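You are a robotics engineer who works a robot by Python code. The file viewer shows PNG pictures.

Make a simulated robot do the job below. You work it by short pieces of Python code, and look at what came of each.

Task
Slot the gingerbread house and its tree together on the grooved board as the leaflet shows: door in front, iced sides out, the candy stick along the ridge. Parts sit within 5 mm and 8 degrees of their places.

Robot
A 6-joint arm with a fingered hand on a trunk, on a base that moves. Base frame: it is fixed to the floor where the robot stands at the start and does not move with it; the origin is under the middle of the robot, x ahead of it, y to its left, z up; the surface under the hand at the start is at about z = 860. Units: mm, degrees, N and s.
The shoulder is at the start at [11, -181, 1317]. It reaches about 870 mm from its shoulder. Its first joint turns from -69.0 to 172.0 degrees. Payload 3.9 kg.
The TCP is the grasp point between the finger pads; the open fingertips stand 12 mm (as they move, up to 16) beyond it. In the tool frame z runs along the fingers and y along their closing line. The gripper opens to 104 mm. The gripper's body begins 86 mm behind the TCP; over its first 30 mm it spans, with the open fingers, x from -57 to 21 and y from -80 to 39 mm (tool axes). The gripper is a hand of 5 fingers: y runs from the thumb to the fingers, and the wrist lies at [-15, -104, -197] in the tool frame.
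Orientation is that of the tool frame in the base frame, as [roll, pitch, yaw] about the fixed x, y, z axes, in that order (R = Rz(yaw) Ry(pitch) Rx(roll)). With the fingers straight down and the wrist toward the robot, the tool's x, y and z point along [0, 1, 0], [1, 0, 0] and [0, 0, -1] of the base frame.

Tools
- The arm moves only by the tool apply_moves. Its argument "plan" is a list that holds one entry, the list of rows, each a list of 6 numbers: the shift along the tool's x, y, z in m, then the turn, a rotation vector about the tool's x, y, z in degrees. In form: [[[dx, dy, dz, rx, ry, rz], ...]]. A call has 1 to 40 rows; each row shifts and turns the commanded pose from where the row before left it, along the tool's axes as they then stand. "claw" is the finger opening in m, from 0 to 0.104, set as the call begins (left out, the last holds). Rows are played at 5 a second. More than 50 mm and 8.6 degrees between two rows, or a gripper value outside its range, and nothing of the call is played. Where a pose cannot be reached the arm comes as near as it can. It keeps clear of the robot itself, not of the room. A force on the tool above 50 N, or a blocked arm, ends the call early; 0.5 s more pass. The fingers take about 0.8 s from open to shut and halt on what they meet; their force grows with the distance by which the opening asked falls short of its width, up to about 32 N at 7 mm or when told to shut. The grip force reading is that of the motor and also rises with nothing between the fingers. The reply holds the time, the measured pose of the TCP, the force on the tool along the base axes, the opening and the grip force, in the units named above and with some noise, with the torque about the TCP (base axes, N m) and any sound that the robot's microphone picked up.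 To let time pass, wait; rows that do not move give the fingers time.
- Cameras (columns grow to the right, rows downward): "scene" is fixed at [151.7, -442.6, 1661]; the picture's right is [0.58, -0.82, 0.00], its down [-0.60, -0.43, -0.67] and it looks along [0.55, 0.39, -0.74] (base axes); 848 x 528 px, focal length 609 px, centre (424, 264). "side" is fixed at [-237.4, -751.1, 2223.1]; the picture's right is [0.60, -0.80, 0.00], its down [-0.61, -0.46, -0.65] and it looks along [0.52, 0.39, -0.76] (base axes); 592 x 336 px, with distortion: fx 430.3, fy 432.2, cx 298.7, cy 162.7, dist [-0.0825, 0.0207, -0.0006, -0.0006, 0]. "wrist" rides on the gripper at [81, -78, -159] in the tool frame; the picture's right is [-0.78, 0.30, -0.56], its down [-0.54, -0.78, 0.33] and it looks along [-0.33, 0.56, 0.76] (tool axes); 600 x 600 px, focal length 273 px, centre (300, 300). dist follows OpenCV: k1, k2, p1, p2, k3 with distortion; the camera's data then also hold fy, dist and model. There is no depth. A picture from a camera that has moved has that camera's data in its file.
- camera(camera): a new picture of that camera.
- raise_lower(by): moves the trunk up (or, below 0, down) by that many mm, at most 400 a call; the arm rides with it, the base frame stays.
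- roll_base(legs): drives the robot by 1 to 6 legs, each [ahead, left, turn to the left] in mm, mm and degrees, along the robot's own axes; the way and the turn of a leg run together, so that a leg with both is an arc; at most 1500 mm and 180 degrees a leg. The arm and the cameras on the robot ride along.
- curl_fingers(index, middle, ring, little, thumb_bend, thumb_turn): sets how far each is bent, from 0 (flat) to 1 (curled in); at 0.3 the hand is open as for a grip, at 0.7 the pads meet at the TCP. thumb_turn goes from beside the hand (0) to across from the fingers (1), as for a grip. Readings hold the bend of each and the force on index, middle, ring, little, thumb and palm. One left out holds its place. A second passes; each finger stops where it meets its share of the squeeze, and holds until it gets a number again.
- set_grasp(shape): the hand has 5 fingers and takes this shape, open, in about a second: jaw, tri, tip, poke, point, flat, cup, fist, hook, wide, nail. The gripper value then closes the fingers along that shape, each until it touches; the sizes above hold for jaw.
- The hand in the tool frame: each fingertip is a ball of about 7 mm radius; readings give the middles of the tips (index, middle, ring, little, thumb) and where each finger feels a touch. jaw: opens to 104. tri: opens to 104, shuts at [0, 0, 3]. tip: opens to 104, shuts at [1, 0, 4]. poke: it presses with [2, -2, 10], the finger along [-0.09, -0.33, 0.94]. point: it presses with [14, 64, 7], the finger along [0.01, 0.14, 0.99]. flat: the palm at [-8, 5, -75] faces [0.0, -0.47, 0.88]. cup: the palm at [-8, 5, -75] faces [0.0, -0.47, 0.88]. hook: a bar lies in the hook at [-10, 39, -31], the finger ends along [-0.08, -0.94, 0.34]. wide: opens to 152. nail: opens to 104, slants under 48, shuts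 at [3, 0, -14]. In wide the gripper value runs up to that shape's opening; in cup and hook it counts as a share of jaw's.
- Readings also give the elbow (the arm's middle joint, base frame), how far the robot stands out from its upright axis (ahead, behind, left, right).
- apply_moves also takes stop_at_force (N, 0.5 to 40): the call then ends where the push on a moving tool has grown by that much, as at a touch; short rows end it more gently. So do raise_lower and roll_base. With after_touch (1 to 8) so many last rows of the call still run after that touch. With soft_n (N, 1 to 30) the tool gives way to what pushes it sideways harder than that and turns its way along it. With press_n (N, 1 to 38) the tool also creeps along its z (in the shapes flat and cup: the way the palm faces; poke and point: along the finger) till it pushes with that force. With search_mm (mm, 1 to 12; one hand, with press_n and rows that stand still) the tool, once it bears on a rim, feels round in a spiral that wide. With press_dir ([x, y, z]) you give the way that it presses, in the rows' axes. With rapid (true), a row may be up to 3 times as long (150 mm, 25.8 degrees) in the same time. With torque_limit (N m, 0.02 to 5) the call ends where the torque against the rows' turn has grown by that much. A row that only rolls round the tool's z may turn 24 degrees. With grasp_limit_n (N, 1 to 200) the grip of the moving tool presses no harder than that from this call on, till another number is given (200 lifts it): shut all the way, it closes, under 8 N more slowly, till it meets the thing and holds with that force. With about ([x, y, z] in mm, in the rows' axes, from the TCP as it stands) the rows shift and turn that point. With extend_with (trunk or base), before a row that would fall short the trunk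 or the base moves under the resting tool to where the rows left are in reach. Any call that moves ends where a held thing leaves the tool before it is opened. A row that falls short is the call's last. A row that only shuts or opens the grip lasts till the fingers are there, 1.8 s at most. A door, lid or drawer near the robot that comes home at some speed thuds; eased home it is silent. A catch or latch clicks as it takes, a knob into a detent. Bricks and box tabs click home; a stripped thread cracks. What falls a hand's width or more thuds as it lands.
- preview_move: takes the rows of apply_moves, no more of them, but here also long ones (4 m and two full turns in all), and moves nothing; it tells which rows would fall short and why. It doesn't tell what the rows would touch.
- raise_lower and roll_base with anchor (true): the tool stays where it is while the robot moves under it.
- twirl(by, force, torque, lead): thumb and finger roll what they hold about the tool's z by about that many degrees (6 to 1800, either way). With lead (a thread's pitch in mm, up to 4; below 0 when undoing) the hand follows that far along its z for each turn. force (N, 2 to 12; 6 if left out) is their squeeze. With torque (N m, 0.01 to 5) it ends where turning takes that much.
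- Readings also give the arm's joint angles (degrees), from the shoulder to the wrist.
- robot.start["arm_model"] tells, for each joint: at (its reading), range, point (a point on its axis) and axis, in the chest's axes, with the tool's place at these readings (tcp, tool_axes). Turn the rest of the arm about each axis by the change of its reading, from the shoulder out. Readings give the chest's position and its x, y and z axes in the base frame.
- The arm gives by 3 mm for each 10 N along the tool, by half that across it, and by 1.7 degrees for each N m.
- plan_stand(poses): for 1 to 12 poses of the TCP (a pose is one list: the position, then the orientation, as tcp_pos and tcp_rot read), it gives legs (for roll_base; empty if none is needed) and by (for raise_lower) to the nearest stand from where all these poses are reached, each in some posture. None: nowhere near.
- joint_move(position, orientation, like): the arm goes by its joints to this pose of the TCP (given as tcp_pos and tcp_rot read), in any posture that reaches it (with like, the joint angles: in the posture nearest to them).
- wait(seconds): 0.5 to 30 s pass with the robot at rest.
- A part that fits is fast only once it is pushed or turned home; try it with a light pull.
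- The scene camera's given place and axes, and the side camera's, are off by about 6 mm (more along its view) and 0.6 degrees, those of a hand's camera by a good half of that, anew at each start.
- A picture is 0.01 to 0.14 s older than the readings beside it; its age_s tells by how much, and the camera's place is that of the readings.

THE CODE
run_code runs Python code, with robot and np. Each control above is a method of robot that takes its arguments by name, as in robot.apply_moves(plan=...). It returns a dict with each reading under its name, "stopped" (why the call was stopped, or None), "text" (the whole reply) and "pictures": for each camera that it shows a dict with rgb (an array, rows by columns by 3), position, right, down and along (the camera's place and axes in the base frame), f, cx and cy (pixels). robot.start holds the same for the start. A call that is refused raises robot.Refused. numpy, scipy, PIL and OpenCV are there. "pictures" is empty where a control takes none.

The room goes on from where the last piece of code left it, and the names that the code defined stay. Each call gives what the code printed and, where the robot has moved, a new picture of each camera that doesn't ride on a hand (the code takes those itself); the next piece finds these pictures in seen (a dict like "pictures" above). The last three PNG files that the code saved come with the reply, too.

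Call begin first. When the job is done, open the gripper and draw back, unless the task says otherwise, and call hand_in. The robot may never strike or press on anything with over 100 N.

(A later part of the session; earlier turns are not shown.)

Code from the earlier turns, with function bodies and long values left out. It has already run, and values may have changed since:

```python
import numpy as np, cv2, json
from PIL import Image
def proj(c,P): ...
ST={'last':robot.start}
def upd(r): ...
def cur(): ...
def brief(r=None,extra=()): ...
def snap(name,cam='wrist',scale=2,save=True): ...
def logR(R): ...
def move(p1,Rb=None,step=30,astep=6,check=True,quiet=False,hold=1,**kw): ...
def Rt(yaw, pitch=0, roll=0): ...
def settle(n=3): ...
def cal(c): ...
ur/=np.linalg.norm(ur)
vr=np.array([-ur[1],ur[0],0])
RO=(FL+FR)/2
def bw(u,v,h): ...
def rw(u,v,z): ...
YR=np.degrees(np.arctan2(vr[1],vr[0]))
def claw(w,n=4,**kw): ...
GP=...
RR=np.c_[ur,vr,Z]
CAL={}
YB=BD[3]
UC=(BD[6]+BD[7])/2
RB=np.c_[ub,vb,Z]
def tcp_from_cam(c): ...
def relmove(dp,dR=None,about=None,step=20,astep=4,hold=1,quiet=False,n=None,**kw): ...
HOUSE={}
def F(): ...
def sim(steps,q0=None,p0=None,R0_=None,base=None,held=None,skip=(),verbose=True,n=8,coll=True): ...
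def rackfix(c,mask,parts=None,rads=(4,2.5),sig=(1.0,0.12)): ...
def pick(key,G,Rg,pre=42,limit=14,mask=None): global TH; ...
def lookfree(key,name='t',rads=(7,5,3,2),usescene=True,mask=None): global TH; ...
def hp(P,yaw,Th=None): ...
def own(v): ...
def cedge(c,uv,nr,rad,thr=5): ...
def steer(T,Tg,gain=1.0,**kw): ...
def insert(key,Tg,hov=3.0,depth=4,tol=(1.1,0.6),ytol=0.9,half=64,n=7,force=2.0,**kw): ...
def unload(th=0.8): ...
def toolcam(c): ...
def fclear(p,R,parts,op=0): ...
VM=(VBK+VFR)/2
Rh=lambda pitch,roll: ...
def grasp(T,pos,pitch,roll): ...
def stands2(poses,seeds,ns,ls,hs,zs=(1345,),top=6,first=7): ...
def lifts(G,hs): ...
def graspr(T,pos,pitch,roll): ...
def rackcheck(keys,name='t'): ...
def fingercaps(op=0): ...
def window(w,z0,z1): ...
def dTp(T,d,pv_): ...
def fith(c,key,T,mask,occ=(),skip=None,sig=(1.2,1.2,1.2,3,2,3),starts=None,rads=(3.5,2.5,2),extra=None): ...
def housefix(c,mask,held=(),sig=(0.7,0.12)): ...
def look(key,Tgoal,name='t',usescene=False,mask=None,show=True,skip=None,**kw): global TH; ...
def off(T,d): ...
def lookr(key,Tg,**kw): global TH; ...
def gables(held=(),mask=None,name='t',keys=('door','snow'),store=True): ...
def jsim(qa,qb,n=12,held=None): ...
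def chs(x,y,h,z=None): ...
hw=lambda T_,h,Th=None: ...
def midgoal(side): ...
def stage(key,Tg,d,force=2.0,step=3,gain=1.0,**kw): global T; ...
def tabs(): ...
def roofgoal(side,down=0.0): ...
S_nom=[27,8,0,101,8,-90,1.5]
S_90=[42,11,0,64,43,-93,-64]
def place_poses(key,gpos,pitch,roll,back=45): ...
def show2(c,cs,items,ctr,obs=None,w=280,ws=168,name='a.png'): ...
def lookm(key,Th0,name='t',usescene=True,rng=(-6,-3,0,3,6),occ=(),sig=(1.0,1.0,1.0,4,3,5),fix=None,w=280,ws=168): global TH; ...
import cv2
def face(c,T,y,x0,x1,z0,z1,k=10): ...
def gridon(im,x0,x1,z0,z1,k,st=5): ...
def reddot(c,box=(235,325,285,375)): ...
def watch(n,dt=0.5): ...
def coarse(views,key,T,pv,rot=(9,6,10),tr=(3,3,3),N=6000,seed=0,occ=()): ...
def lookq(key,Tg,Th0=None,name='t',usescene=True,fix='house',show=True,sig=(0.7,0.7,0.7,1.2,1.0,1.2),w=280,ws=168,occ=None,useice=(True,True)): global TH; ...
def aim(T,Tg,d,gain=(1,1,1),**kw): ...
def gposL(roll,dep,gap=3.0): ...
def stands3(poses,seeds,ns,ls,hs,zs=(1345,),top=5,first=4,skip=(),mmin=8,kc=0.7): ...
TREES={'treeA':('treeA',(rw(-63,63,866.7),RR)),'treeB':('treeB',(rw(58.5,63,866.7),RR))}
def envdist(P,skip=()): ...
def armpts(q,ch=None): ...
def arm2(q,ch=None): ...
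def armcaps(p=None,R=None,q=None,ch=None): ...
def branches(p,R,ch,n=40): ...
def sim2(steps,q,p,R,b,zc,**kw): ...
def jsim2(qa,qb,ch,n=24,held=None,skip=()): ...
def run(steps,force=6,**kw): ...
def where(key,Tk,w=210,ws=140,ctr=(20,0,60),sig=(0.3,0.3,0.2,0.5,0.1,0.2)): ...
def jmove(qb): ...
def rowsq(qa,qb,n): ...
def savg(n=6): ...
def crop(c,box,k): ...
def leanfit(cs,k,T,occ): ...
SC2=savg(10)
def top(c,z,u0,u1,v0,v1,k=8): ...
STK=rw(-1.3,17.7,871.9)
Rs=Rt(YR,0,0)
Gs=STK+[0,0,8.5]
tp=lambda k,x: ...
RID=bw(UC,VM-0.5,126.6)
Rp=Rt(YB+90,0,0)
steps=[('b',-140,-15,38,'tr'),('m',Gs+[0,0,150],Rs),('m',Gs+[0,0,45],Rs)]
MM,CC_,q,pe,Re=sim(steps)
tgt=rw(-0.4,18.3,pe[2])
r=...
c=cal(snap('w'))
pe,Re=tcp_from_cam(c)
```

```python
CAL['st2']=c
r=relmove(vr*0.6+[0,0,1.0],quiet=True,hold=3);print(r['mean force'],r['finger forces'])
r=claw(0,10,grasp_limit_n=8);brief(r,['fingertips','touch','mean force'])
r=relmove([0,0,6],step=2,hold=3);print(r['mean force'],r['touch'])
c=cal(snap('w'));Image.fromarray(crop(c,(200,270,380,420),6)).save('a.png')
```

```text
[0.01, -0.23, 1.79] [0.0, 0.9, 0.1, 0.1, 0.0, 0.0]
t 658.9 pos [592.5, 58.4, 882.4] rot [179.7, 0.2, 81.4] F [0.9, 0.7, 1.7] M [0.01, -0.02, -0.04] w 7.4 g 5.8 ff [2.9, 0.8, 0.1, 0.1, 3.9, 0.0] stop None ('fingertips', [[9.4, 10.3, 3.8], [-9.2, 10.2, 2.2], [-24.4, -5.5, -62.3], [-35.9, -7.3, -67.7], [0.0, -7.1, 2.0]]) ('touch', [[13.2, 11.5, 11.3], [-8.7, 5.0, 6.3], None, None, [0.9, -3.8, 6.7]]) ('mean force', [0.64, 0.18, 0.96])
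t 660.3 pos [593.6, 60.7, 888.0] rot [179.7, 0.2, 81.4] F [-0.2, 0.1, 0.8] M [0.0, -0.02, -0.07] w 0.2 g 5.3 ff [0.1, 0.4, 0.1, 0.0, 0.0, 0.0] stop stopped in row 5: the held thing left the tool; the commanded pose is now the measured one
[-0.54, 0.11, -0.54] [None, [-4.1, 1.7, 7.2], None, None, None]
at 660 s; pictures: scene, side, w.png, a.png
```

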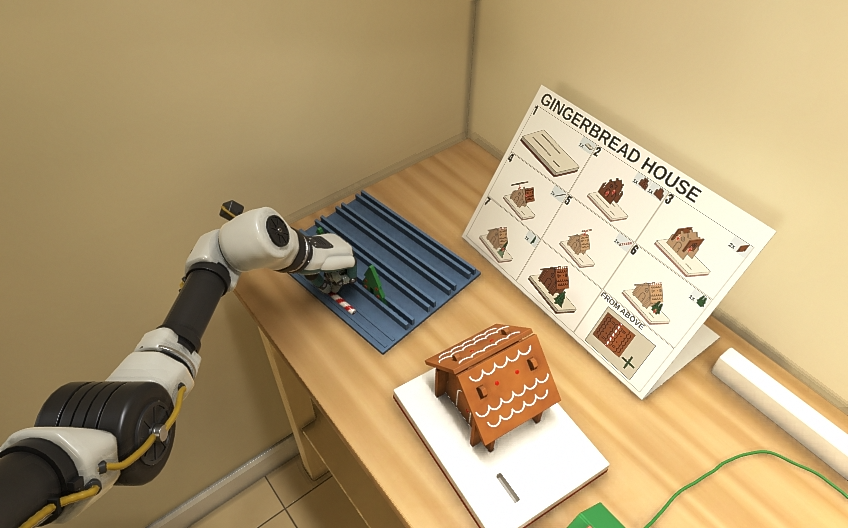

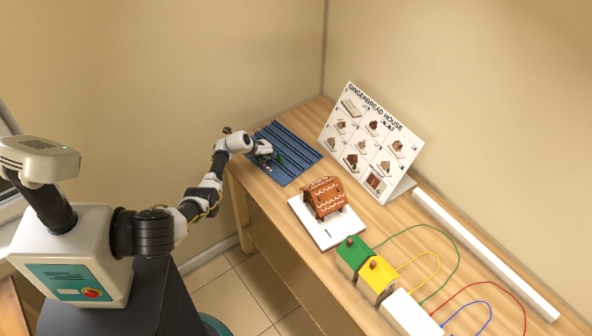

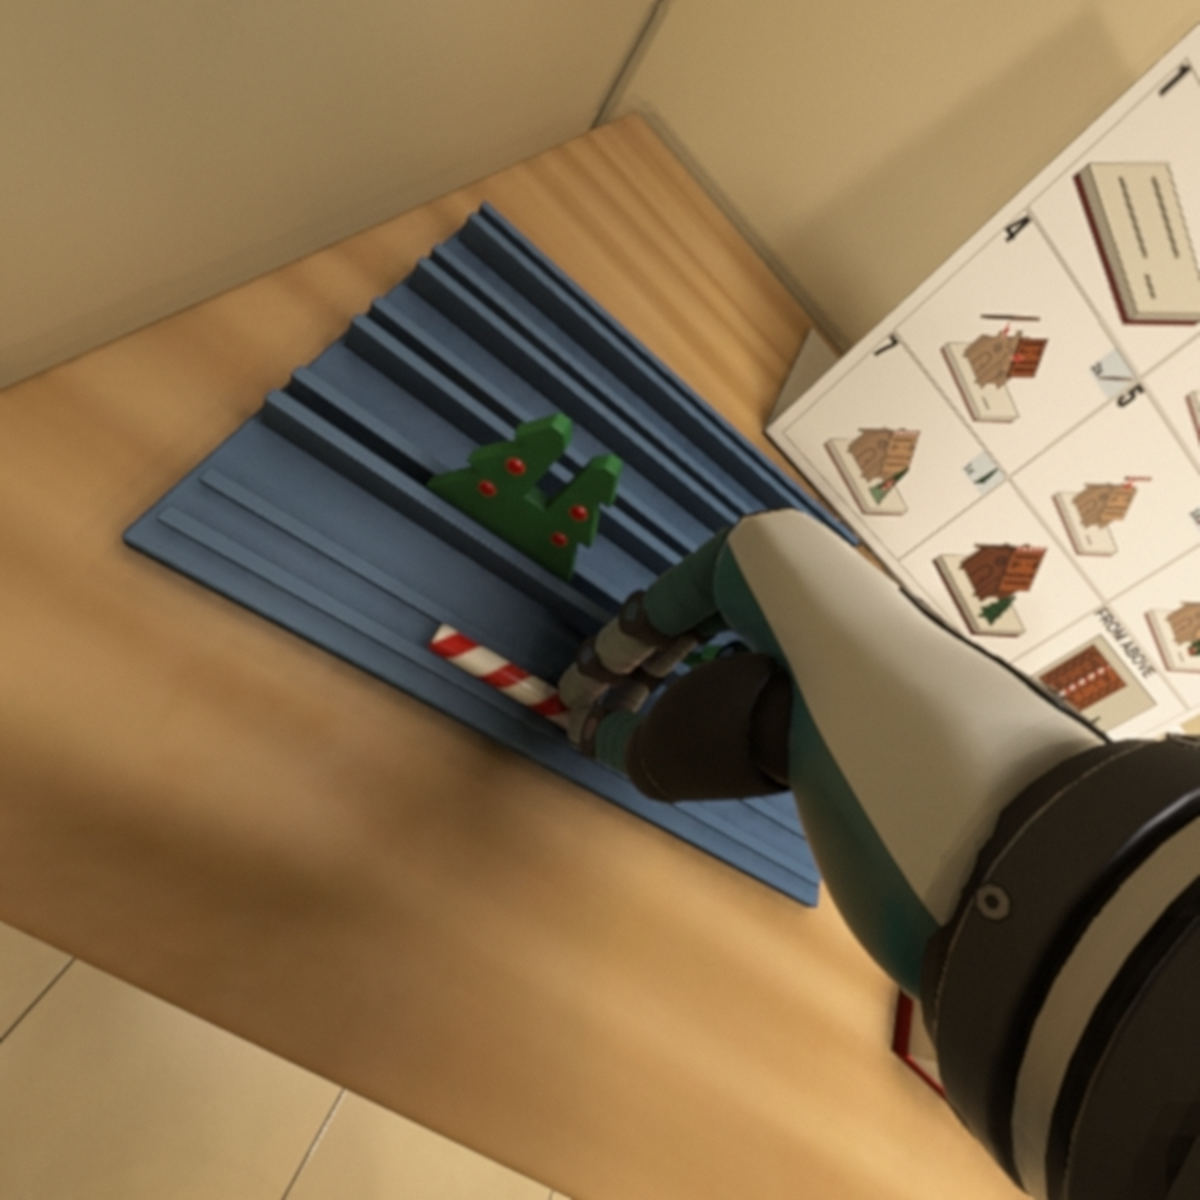

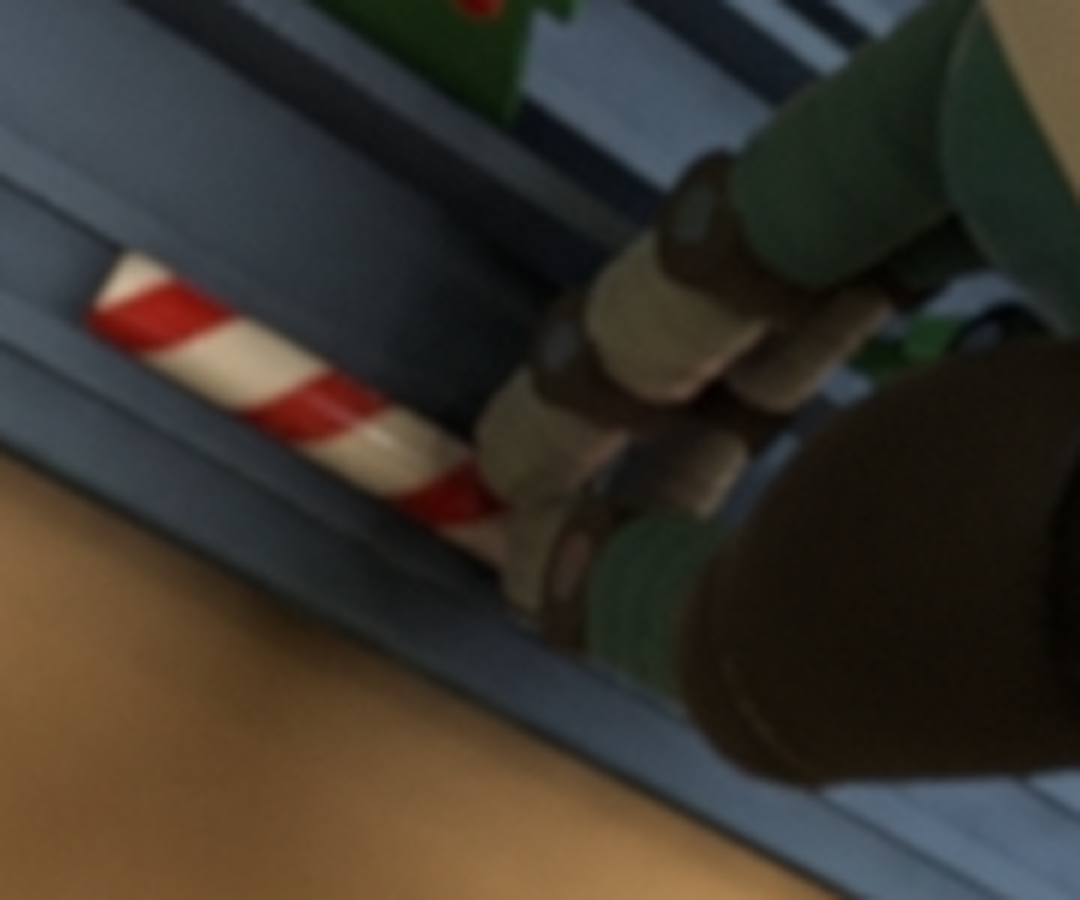

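```python
r=relmove([0,0,4],quiet=True);claw(14,3)
r=move(Gs+[0,0,110],Rs,step=15,stop_at_force=5)
r=upd(robot.set_grasp(shape='nail'));print(r['fingertips'],r['gripper_width'])
for w in (48,30,20,10):
    r=claw(w,5,grasp_limit_n=5);print(w,r['gripper_width'],r['fingertips'],r['bend'])
r=claw(20,5);c=cal(snap('w'));cs=savg(2);uv=proj(cs,cur()[0])[0].astype(int)
Image.fromarray(crop(cs,(uv[0]-80,uv[1]-90,uv[0]+80,uv[1]+110),6)).save('a.png')
```

```text
t 667.5 pos [592.1, 58.9, 990.1] rot [-179.8, -0.3, 81.3] F [0.8, -0.3, 0.4] M [0.03, 0.02, 0.01] w 13.5 g 0.0 ff [0.1, 0.0, 0.1, 0.0, 0.0, 0.1] stop None ('joint angles', [43.0, 9.5, 0.0, 59.7, -17.1, -74.8, 42.0])
[[0.9, 58.9, 2.3], [-9.1, -3.3, -45.3], [-25.1, -6.7, -54.9], [-37.0, -9.5, -61.9], [-0.5, -59.0, 2.3]] 99.1
48 47.5 [[0.7, 30.7, -14.5], [-9.1, -4.1, -46.9], [-23.7, -7.1, -55.8], [-37.0, -9.5, -61.9], [0.9, -30.9, -15.4]] [0.6, 0.93, 0.95, 0.96, 0.39, 1.0]
30 29.9 [[2.0, 21.5, -13.8], [-9.1, -4.1, -46.9], [-23.7, -7.1, -55.8], [-36.1, -7.7, -60.1], [0.9, -23.2, -14.3]] [0.7, 0.93, 0.95, 0.96, 0.5, 1.0]
20 21.1 [[3.7, 17.6, -14.1], [-9.1, -4.1, -46.9], [-24.4, -7.0, -54.4], [-36.0, -8.0, -61.9], [1.7, -17.5, -15.0]] [0.72, 0.93, 0.95, 0.96, 0.5, 1.0]
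10 9.7 [[2.7, 12.1, -13.0], [-9.1, -4.1, -46.9], [-24.4, -7.0, -54.4], [-37.1, -7.6, -62.0], [2.1, -12.1, -13.8]] [0.74, 0.93, 0.95, 0.96, 0.5, 1.0]
at 678 s; pictures: scene, side, w.png, a.png
```

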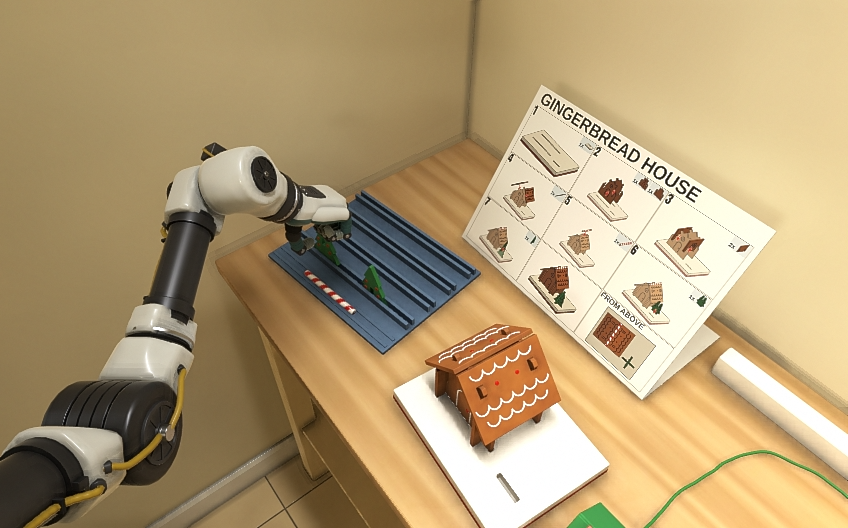

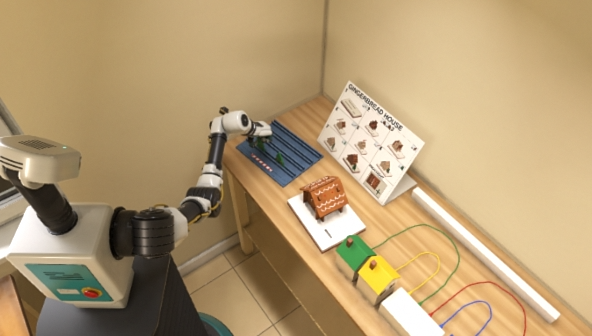

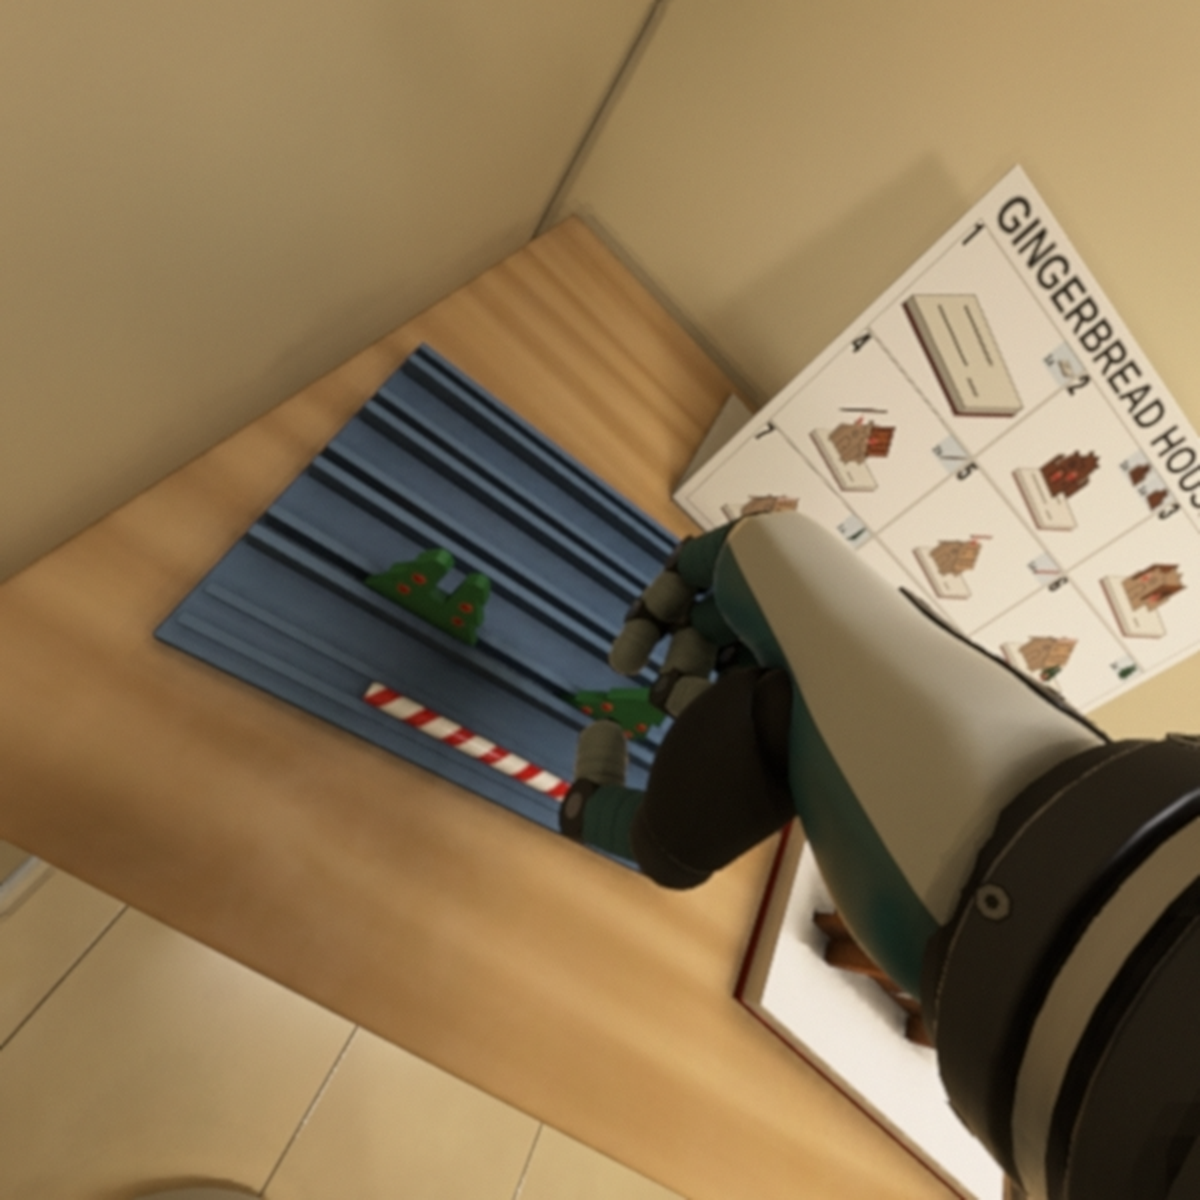

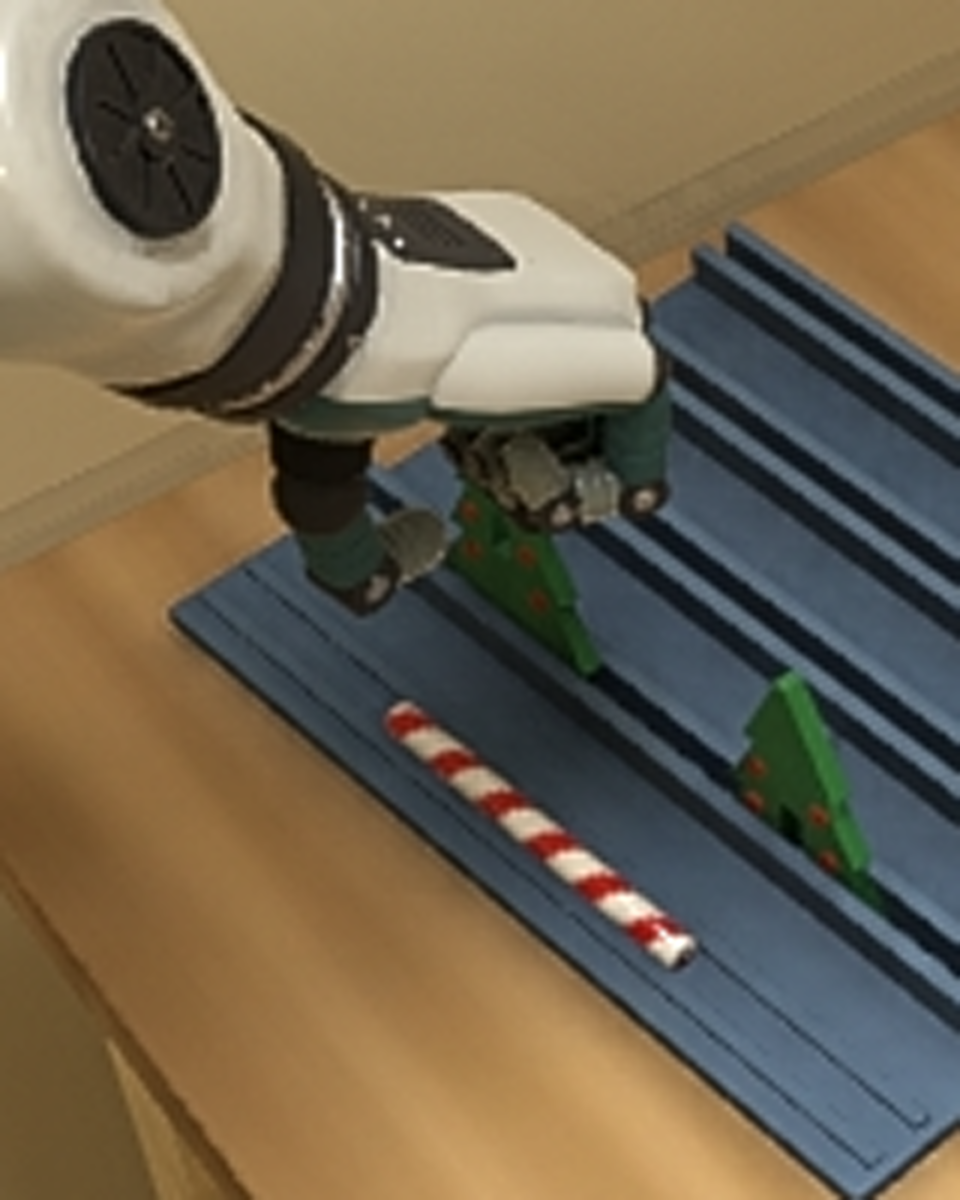

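```python
pe,Re=tcp_from_cam(c);ct=dict(c)
def ontoolx(c,px,x):
    o=(np.array(c['position'])-pe)@Re;d=np.array(c['along'])+np.array(c['right'])*(px[0]-c['cx'])/c['f']+np.array(c['down'])*(px[1]-c['cy'])/c['f'];d=d@Re;return o+d*(x-o[0])/d[0]
a=crop(c,(260,240,400,460),6)
for y in range(-60,61,10):
    for z in range(-60,1,10):
        uv=proj(c,pe+Re@[4,y,z])[0];p_=(int((uv[0]-260+.5)*6),int((uv[1]-240+.5)*6));cv2.circle(a,p_,2,(0,255,255),-1)
        if y%20==0 and z%20==0: cv2.putText(a,f'{y},{z}',(p_[0]+3,p_[1]-3),0,0.45,(255,255,0))
a=np.clip(255*(a/255.)**0.6,0,255).astype(np.uint8);Image.fromarray(a).save('a.png')
T_=(rw(-149,0,0),np.c_[-vr,ur,[0,0,1]]);
b=[gridon(face(cc,(rw(u_,0,860),np.c_[vr,-ur,[0,0,1]]),0,-10,90,-5,35,10),-10,90,-5,35,10,5) for cc,u_ in ((SC2,149),(CAL['c1'],149))]
Image.fromarray(np.clip(255*(np.vstack(b)/255.)**0.6,0,255).astype(np.uint8)).save('b.png')
```

```text
at 678 s; pictures: a.png, b.png
```

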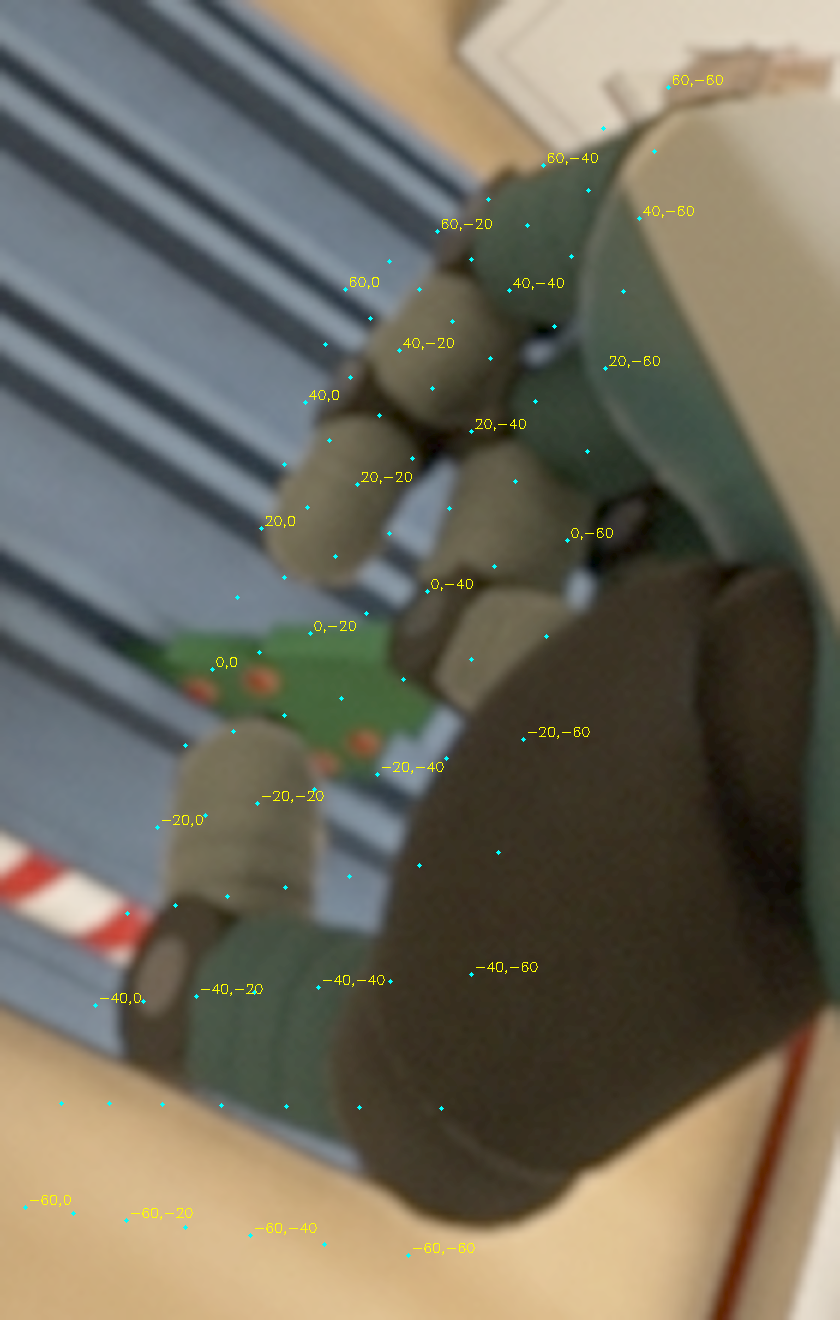

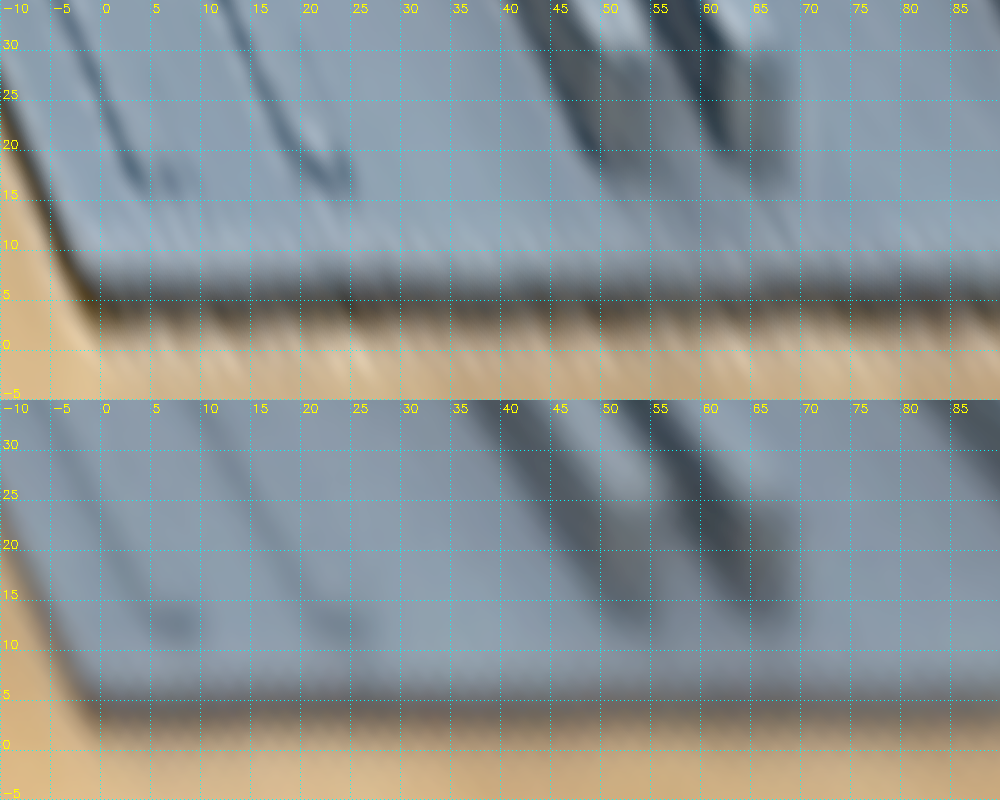

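```python
claw(15,4)
Rs2=Rt(YR,2,0);pe,Re=tcp_from_cam(cal(snap('t',save=False)))
r=relmove(rw(2.1,18.0,905)-pe,Rs2@Re.T,step=15,stop_at_force=4);settle(1);c=cal(snap('t',save=False));pe,Re=tcp_from_cam(c);print((pe-RO)@RR)
r=relmove(rw(2.1,18.0,873)-pe,step=5,stop_at_force=2.8);settle(1);c=cal(snap('t',save=False));pe,Re=tcp_from_cam(c);print((pe-RO)@RR,ST['last']['finger forces'])
if not r['stopped']:
  for i in range(13):
    r=relmove([0,0,-1],step=1,quiet=True,hold=3);f_=np.array(r['mean force']);print(i,r['tcp_pos'][2],f_,r['finger forces'])
    if f_[2]>1.0 or max(r['finger forces'])>0.6: break
c=cal(snap('t',save=False));pe,Re=tcp_from_cam(c);print((pe-RO)@RR,r['touch'],r['fingertips'])
Image.fromarray(np.clip(255*(crop(c,(220,260,400,440),6)/255.)**0.7,0,255).astype(np.uint8)).save('a.png')
```

```text
t 682.3 pos [593.3, 56.4, 906.1] rot [178.2, 0.1, 81.3] F [0.2, 0.0, 0.5] M [0.02, 0.01, -0.01] w 14.7 g 0.0 ff [0.0, 0.1, 0.1, 0.0, 0.0, 0.1] stop None
[  1.88  17.79 906.79]
t 684.6 pos [594.2, 53.9, 871.8] rot [178.1, 0.0, 81.2] F [-0.7, 0.6, 1.1] M [-0.04, 0.0, -0.03] w 14.7 g 0.0 ff [0.0, 0.1, 0.0, 0.1, 0.0, 0.0] stop None
[  4.53  19.   872.94] [0.1, 0.0, 0.0, 0.0, 0.0, 0.1]
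0 871.9 [-0.06  0.2   0.35] [0.0, 0.1, 0.0, 0.0, 0.0, 0.0]
1 871.2 [-0.43  0.85  1.78] [2.1, 0.0, 0.0, 0.0, 0.0, 0.1]
[  4.31  18.09 871.11] [[-1.0, 35.0, -16.3], None, None, None, None] [[3.0, 13.9, -14.1], [-9.0, -4.6, -47.2], [-25.0, -7.6, -55.1], [-35.9, -7.8, -62.3], [2.2, -15.1, -14.9]]
at 687 s; pictures: scene, side, a.png
```

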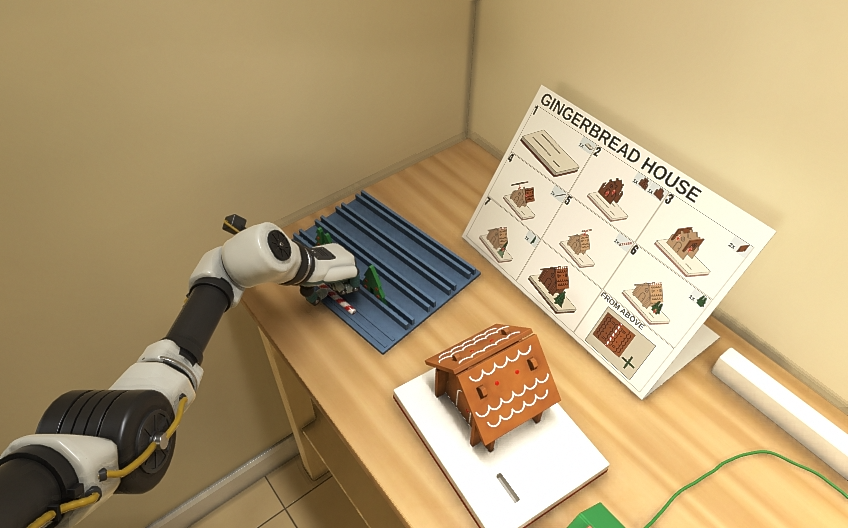

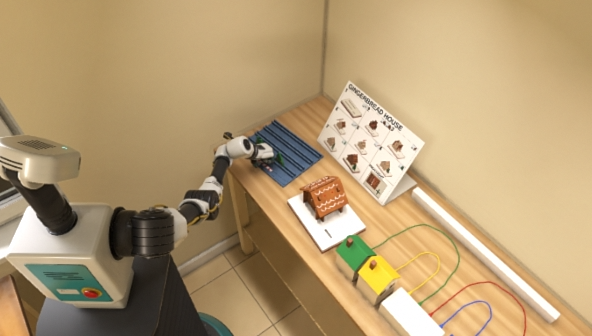

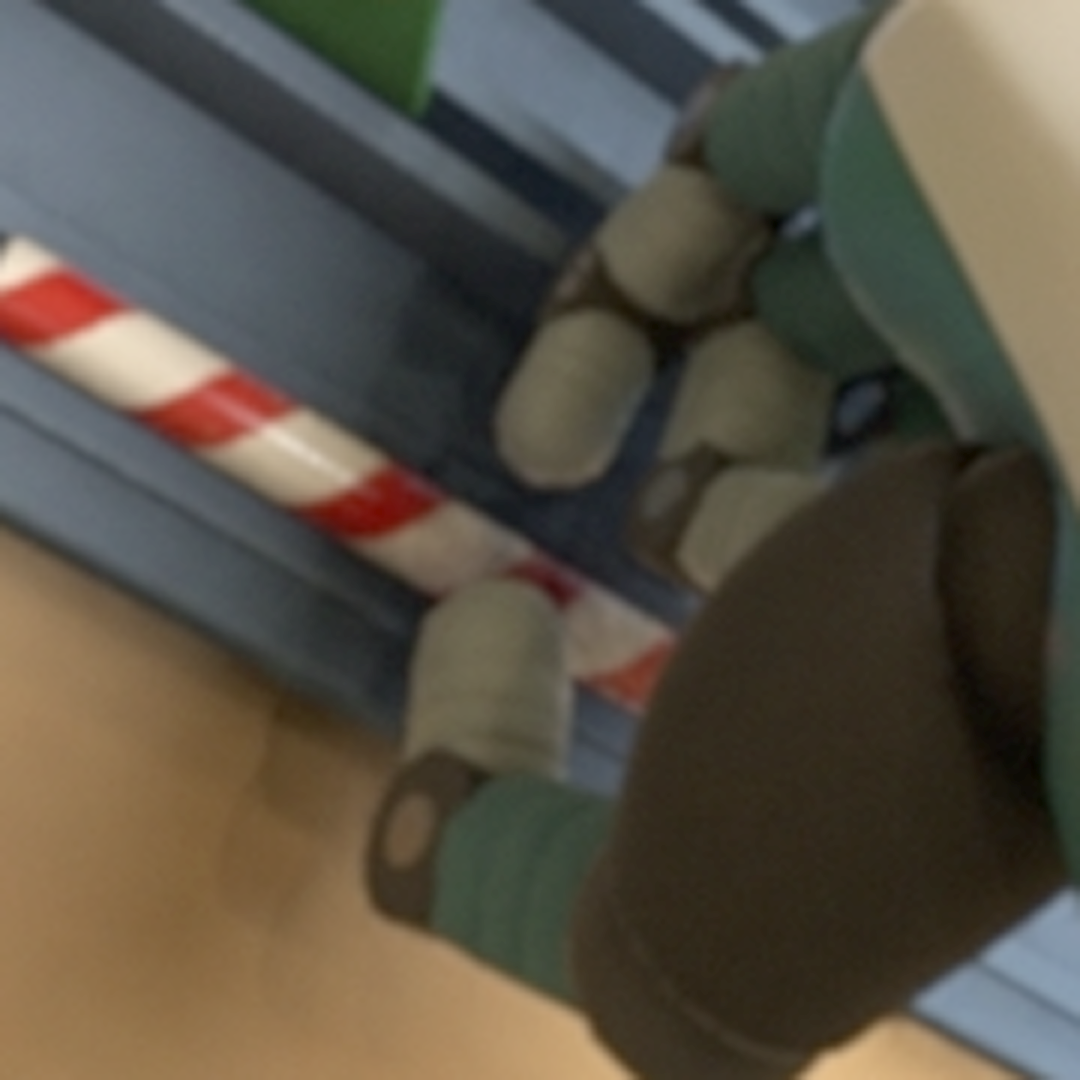

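```python
r=relmove([0,0,15],step=5,quiet=True);r=move(Gs+[0,0,110],Rs,step=15,stop_at_force=5)
r=upd(robot.set_grasp(shape='tri'));claw(14,6)
pe,Re=tcp_from_cam(cal(snap('t',save=False)))
r=relmove(rw(-0.4,18.2,905)-pe,Rs@Re.T,step=15,stop_at_force=4);settle(1);c=cal(snap('t',save=False));pe,Re=tcp_from_cam(c);print((pe-RO)@RR)
r=relmove(rw(-0.4,18.2,886)-pe,step=5,stop_at_force=2.8);settle(1);c=cal(snap('t',save=False));pe,Re=tcp_from_cam(c);print((pe-RO)@RR,ST['last']['fingertips'])
for i in range(10):
    r=relmove([0,0,-1],step=1,quiet=True,hold=3);f_=np.array(r['mean force']);print(i,r['tcp_pos'][2],f_,r['finger forces'])
    if f_[2]>5.5: break
print(r['touch'],r['fingertips'])
c=cal(snap('t',save=False));Image.fromarray(np.clip(255*(crop(c,(200,270,380,420),6)/255.)**0.7,0,255).astype(np.uint8)).save('a.png')
```

```text
t 692.8 pos [594.3, 58.7, 990.1] rot [179.7, 0.0, 80.9] F [0.3, 0.7, 0.9] M [0.02, 0.03, -0.02] w 14.5 g 0.1 ff [0.0, 0.0, 0.0, 0.0, 0.0, 0.0] stop None ('joint angles', [43.4, 9.4, 0.0, 58.7, -18.1, -74.3, 42.7])
t 700.1 pos [593.4, 60.3, 905.2] rot [179.9, 0.0, 81.2] F [0.2, -0.2, -0.1] M [-0.01, -0.01, -0.01] w 14.1 g 0.2 ff [0.0, 0.0, 0.1, 0.0, 0.0, 0.0] stop None
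[ -2.39  17.89 905.26]
t 702.0 pos [595.4, 56.8, 886.2] rot [179.9, 0.0, 81.2] F [-0.1, -1.0, 0.1] M [0.0, 0.0, 0.01] w 14.1 g 0.1 ff [0.0, 0.1, 0.0, 0.1, 0.0, 0.1] stop None
[  0.55  18.95 886.16] [[7.2, 14.5, 3.6], [-9.3, 13.5, 4.0], [-24.8, -7.3, -54.8], [-35.9, -7.8, -62.3], [-0.6, -14.6, 2.6]]
0 885.6 [ 0.02 -0.32 -0.23] [0.0, 0.0, 0.1, 0.0, 0.0, 0.0]
1 885.5 [-0.17 -0.08  0.03] [0.1, 0.1, 0.0, 0.0, 0.0, 0.0]
2 883.3 [ 0.06 -0.23  0.1 ] [0.0, 0.0, 0.0, 0.1, 0.0, 0.0]
3 882.0 [ 0.12 -0.1   0.73] [0.0, 0.7, 0.0, 0.0, 0.1, 0.1]
4 881.0 [-0.98 -0.01  1.13] [0.0, 2.6, 0.0, 0.0, 0.1, 0.1]
5 880.8 [-1.86 -0.74  2.23] [0.0, 3.1, 0.0, 0.0, 0.0, 0.1]
6 881.6 [-1.89 -0.25  3.52] [0.1, 4.4, 0.0, 0.1, 0.0, 0.1]
7 881.2 [-2.54 -0.48  5.42] [0.2, 8.4, 0.0, 0.1, 0.1, 0.1]
8 881.2 [-3.73 -0.31  6.89] [0.1, 9.1, 0.0, 0.1, 0.2, 0.0]
[None, [-8.2, 34.6, -2.2], None, None, None] [[7.2, 14.5, 3.6], [-9.0, 12.9, 3.5], [-24.8, -7.3, -54.8], [-35.9, -7.8, -62.3], [-0.6, -14.6, 2.6]]
at 712 s; pictures: scene, side, a.png
```

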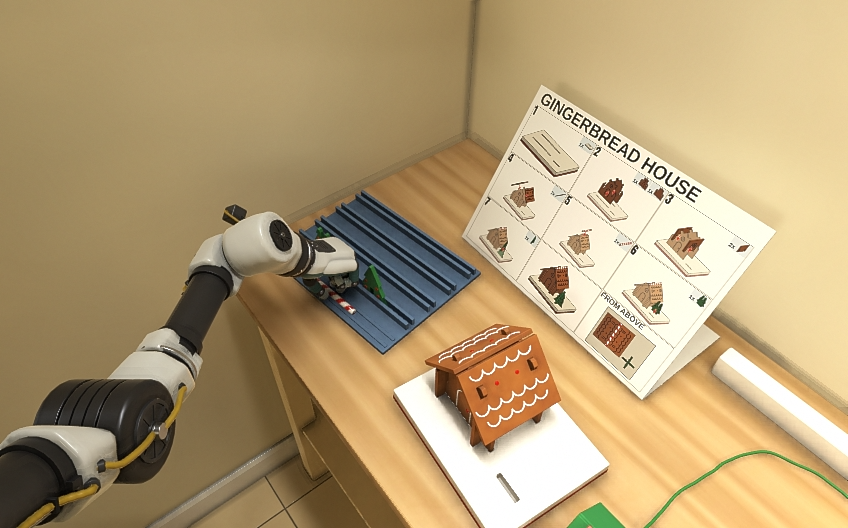

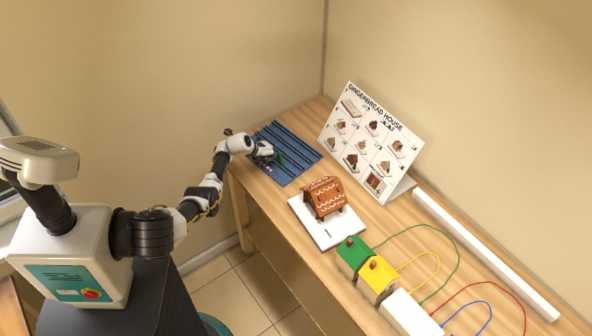

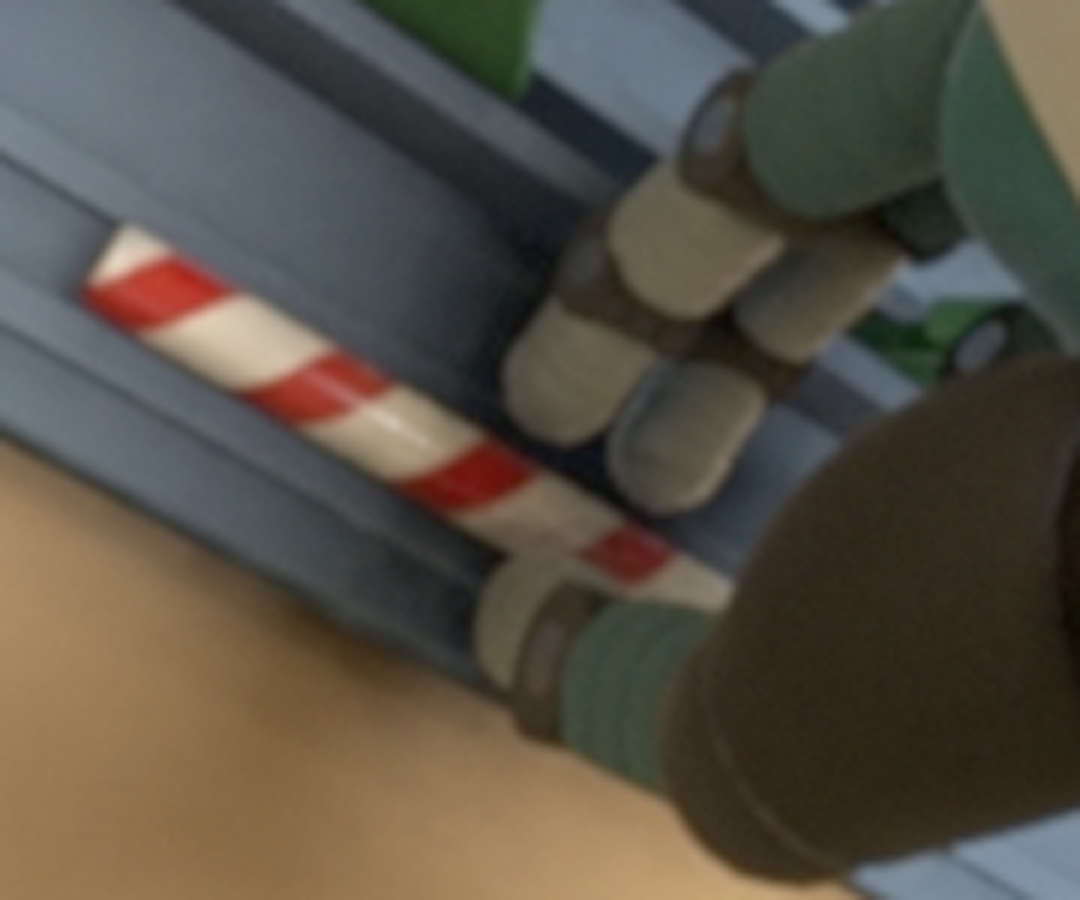

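```python
r=relmove([0,0,12],step=3);r=move(Gs+[0,0,110],Rs,step=15,stop_at_force=5)
r=upd(robot.set_grasp(shape='poke'));print(r['fingertips'],r['gripper_width'],r['bend']);print(r['text'][-600:])
c=cal(snap('w'))
Rpk=Rt(YR,19,0);tipP=np.array(r['fingertips'][0])
def pokepose(u,z,v=17.8): return rw(u,v,z)-Rpk@tipP,Rpk
sim([('m',*pokepose(-76,985)),('m',*pokepose(-76,876.5)),('m',*pokepose(64,876.5)),('m',*pokepose(55,985))],skip=('rack','table'),n=12)
Gs2=rw(165,17.8,877.5);print(fclear(Gs2,Rs,HOUSE,10),[fclear(Gs2+[0,0,h],Rs,HOUSE,10) for h in (20,40,60,80)])
sim([('m',Gs2+[0,0,150],Rs),('m',Gs2,Rs)],skip=('rack','table'))
```

```text
t 712.8 pos [594.3, 57.4, 889.3] rot [-179.8, 0.1, 81.4] F [0.6, -0.1, -0.2] M [0.02, 0.0, 0.0] w 16.0 g 0.0 ff [0.0, 0.0, 0.0, 0.1, 0.0, 0.1] stop None
t 717.3 pos [592.7, 59.1, 989.5] rot [-179.8, 0.0, 81.4] F [-0.1, 0.4, 0.1] M [-0.02, 0.0, 0.01] w 15.3 g 0.1 ff [0.0, 0.0, 0.1, 0.0, 0.1, 0.0] stop None ('joint angles', [43.5, 9.6, 0.0, 58.7, -17.3, -74.5, 41.9])
[[2.0, 4.1, 4.1], [-9.3, -3.0, -44.1], [-24.9, -8.1, -50.8], [-38.4, -8.9, -57.4], [11.8, 0.7, -35.3]] 0.0 [0.69, 0.91, 0.92, 0.93, 1.0, 0.92]
01]
gripper_width: 0.0
grip_force: 0.0
shape: poke
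bend: [0.69, 0.91, 0.92, 0.93, 1.0, 0.92]
finger forces: [0.1, 0.0, 0.1, 0.1, 0.1, 0.1]
fingertips: [[2.0, 4.1, 4.1], [-9.3, -3.0, -44.1], [-24.9, -8.1, -50.8], [-38.4, -8.9, -57.4], [11.8, 0.7, -35.3]]
joint angles: [43.5, 9.6, 0.0, 58.8, -17.3, -74.5, 41.9]
elbow: [203.1, -49.4, 1124.8]
trunk travel left (down, up): [-447.0, 10.0]
robot x, y, heading: [-147.6, -18.6, 38.0]
stands out: [673.0, 315.0, 295.0, 450.0]
chest position: [-164.4, -39.2, 1344.3]
chest axes: [[0.7906, 0.6123, -0.0022], [-0.6123, 0.7906, 0.0026], [0.0033, -0.0007, 1.0]]
m [600. 132. 988.] q [42, 0, 48, -46, -55, 60] margin 23 clear (50.0, 'treeAR', 2)
m [600. 132. 879.] q [48, 2, 14, -67, -38, 92] margin 13 clear (21.0, 'treeAR', 3)
m [578.  -6. 879.] q [22, 11, 59, -38, -45, 64] margin 20 clear (20.9, 'treeAR', 3)
m [580.   3. 988.] q [24, 12, 77, -28, -62, 49] margin 35 clear (21.5, 'treeBR', 4)
(23.6, 'roofL', 4) [(26.5, 'roofL', 4), (32.6, 'roofL', 4), (45.6, 'roofL', 4), (59.6, 'roofL', 4)]
m [ 568. -105. 1028.] q [24, 33, 88, 7, -85, 41] margin 29 clear (50.4, 'treeBR', 3)
m [ 568. -105.  878.] q [19, 25, 68, 0, -61, 43] margin 32 clear (25.0, 'roofLH', 5)
at 719 s; pictures: scene, side, w.png
```

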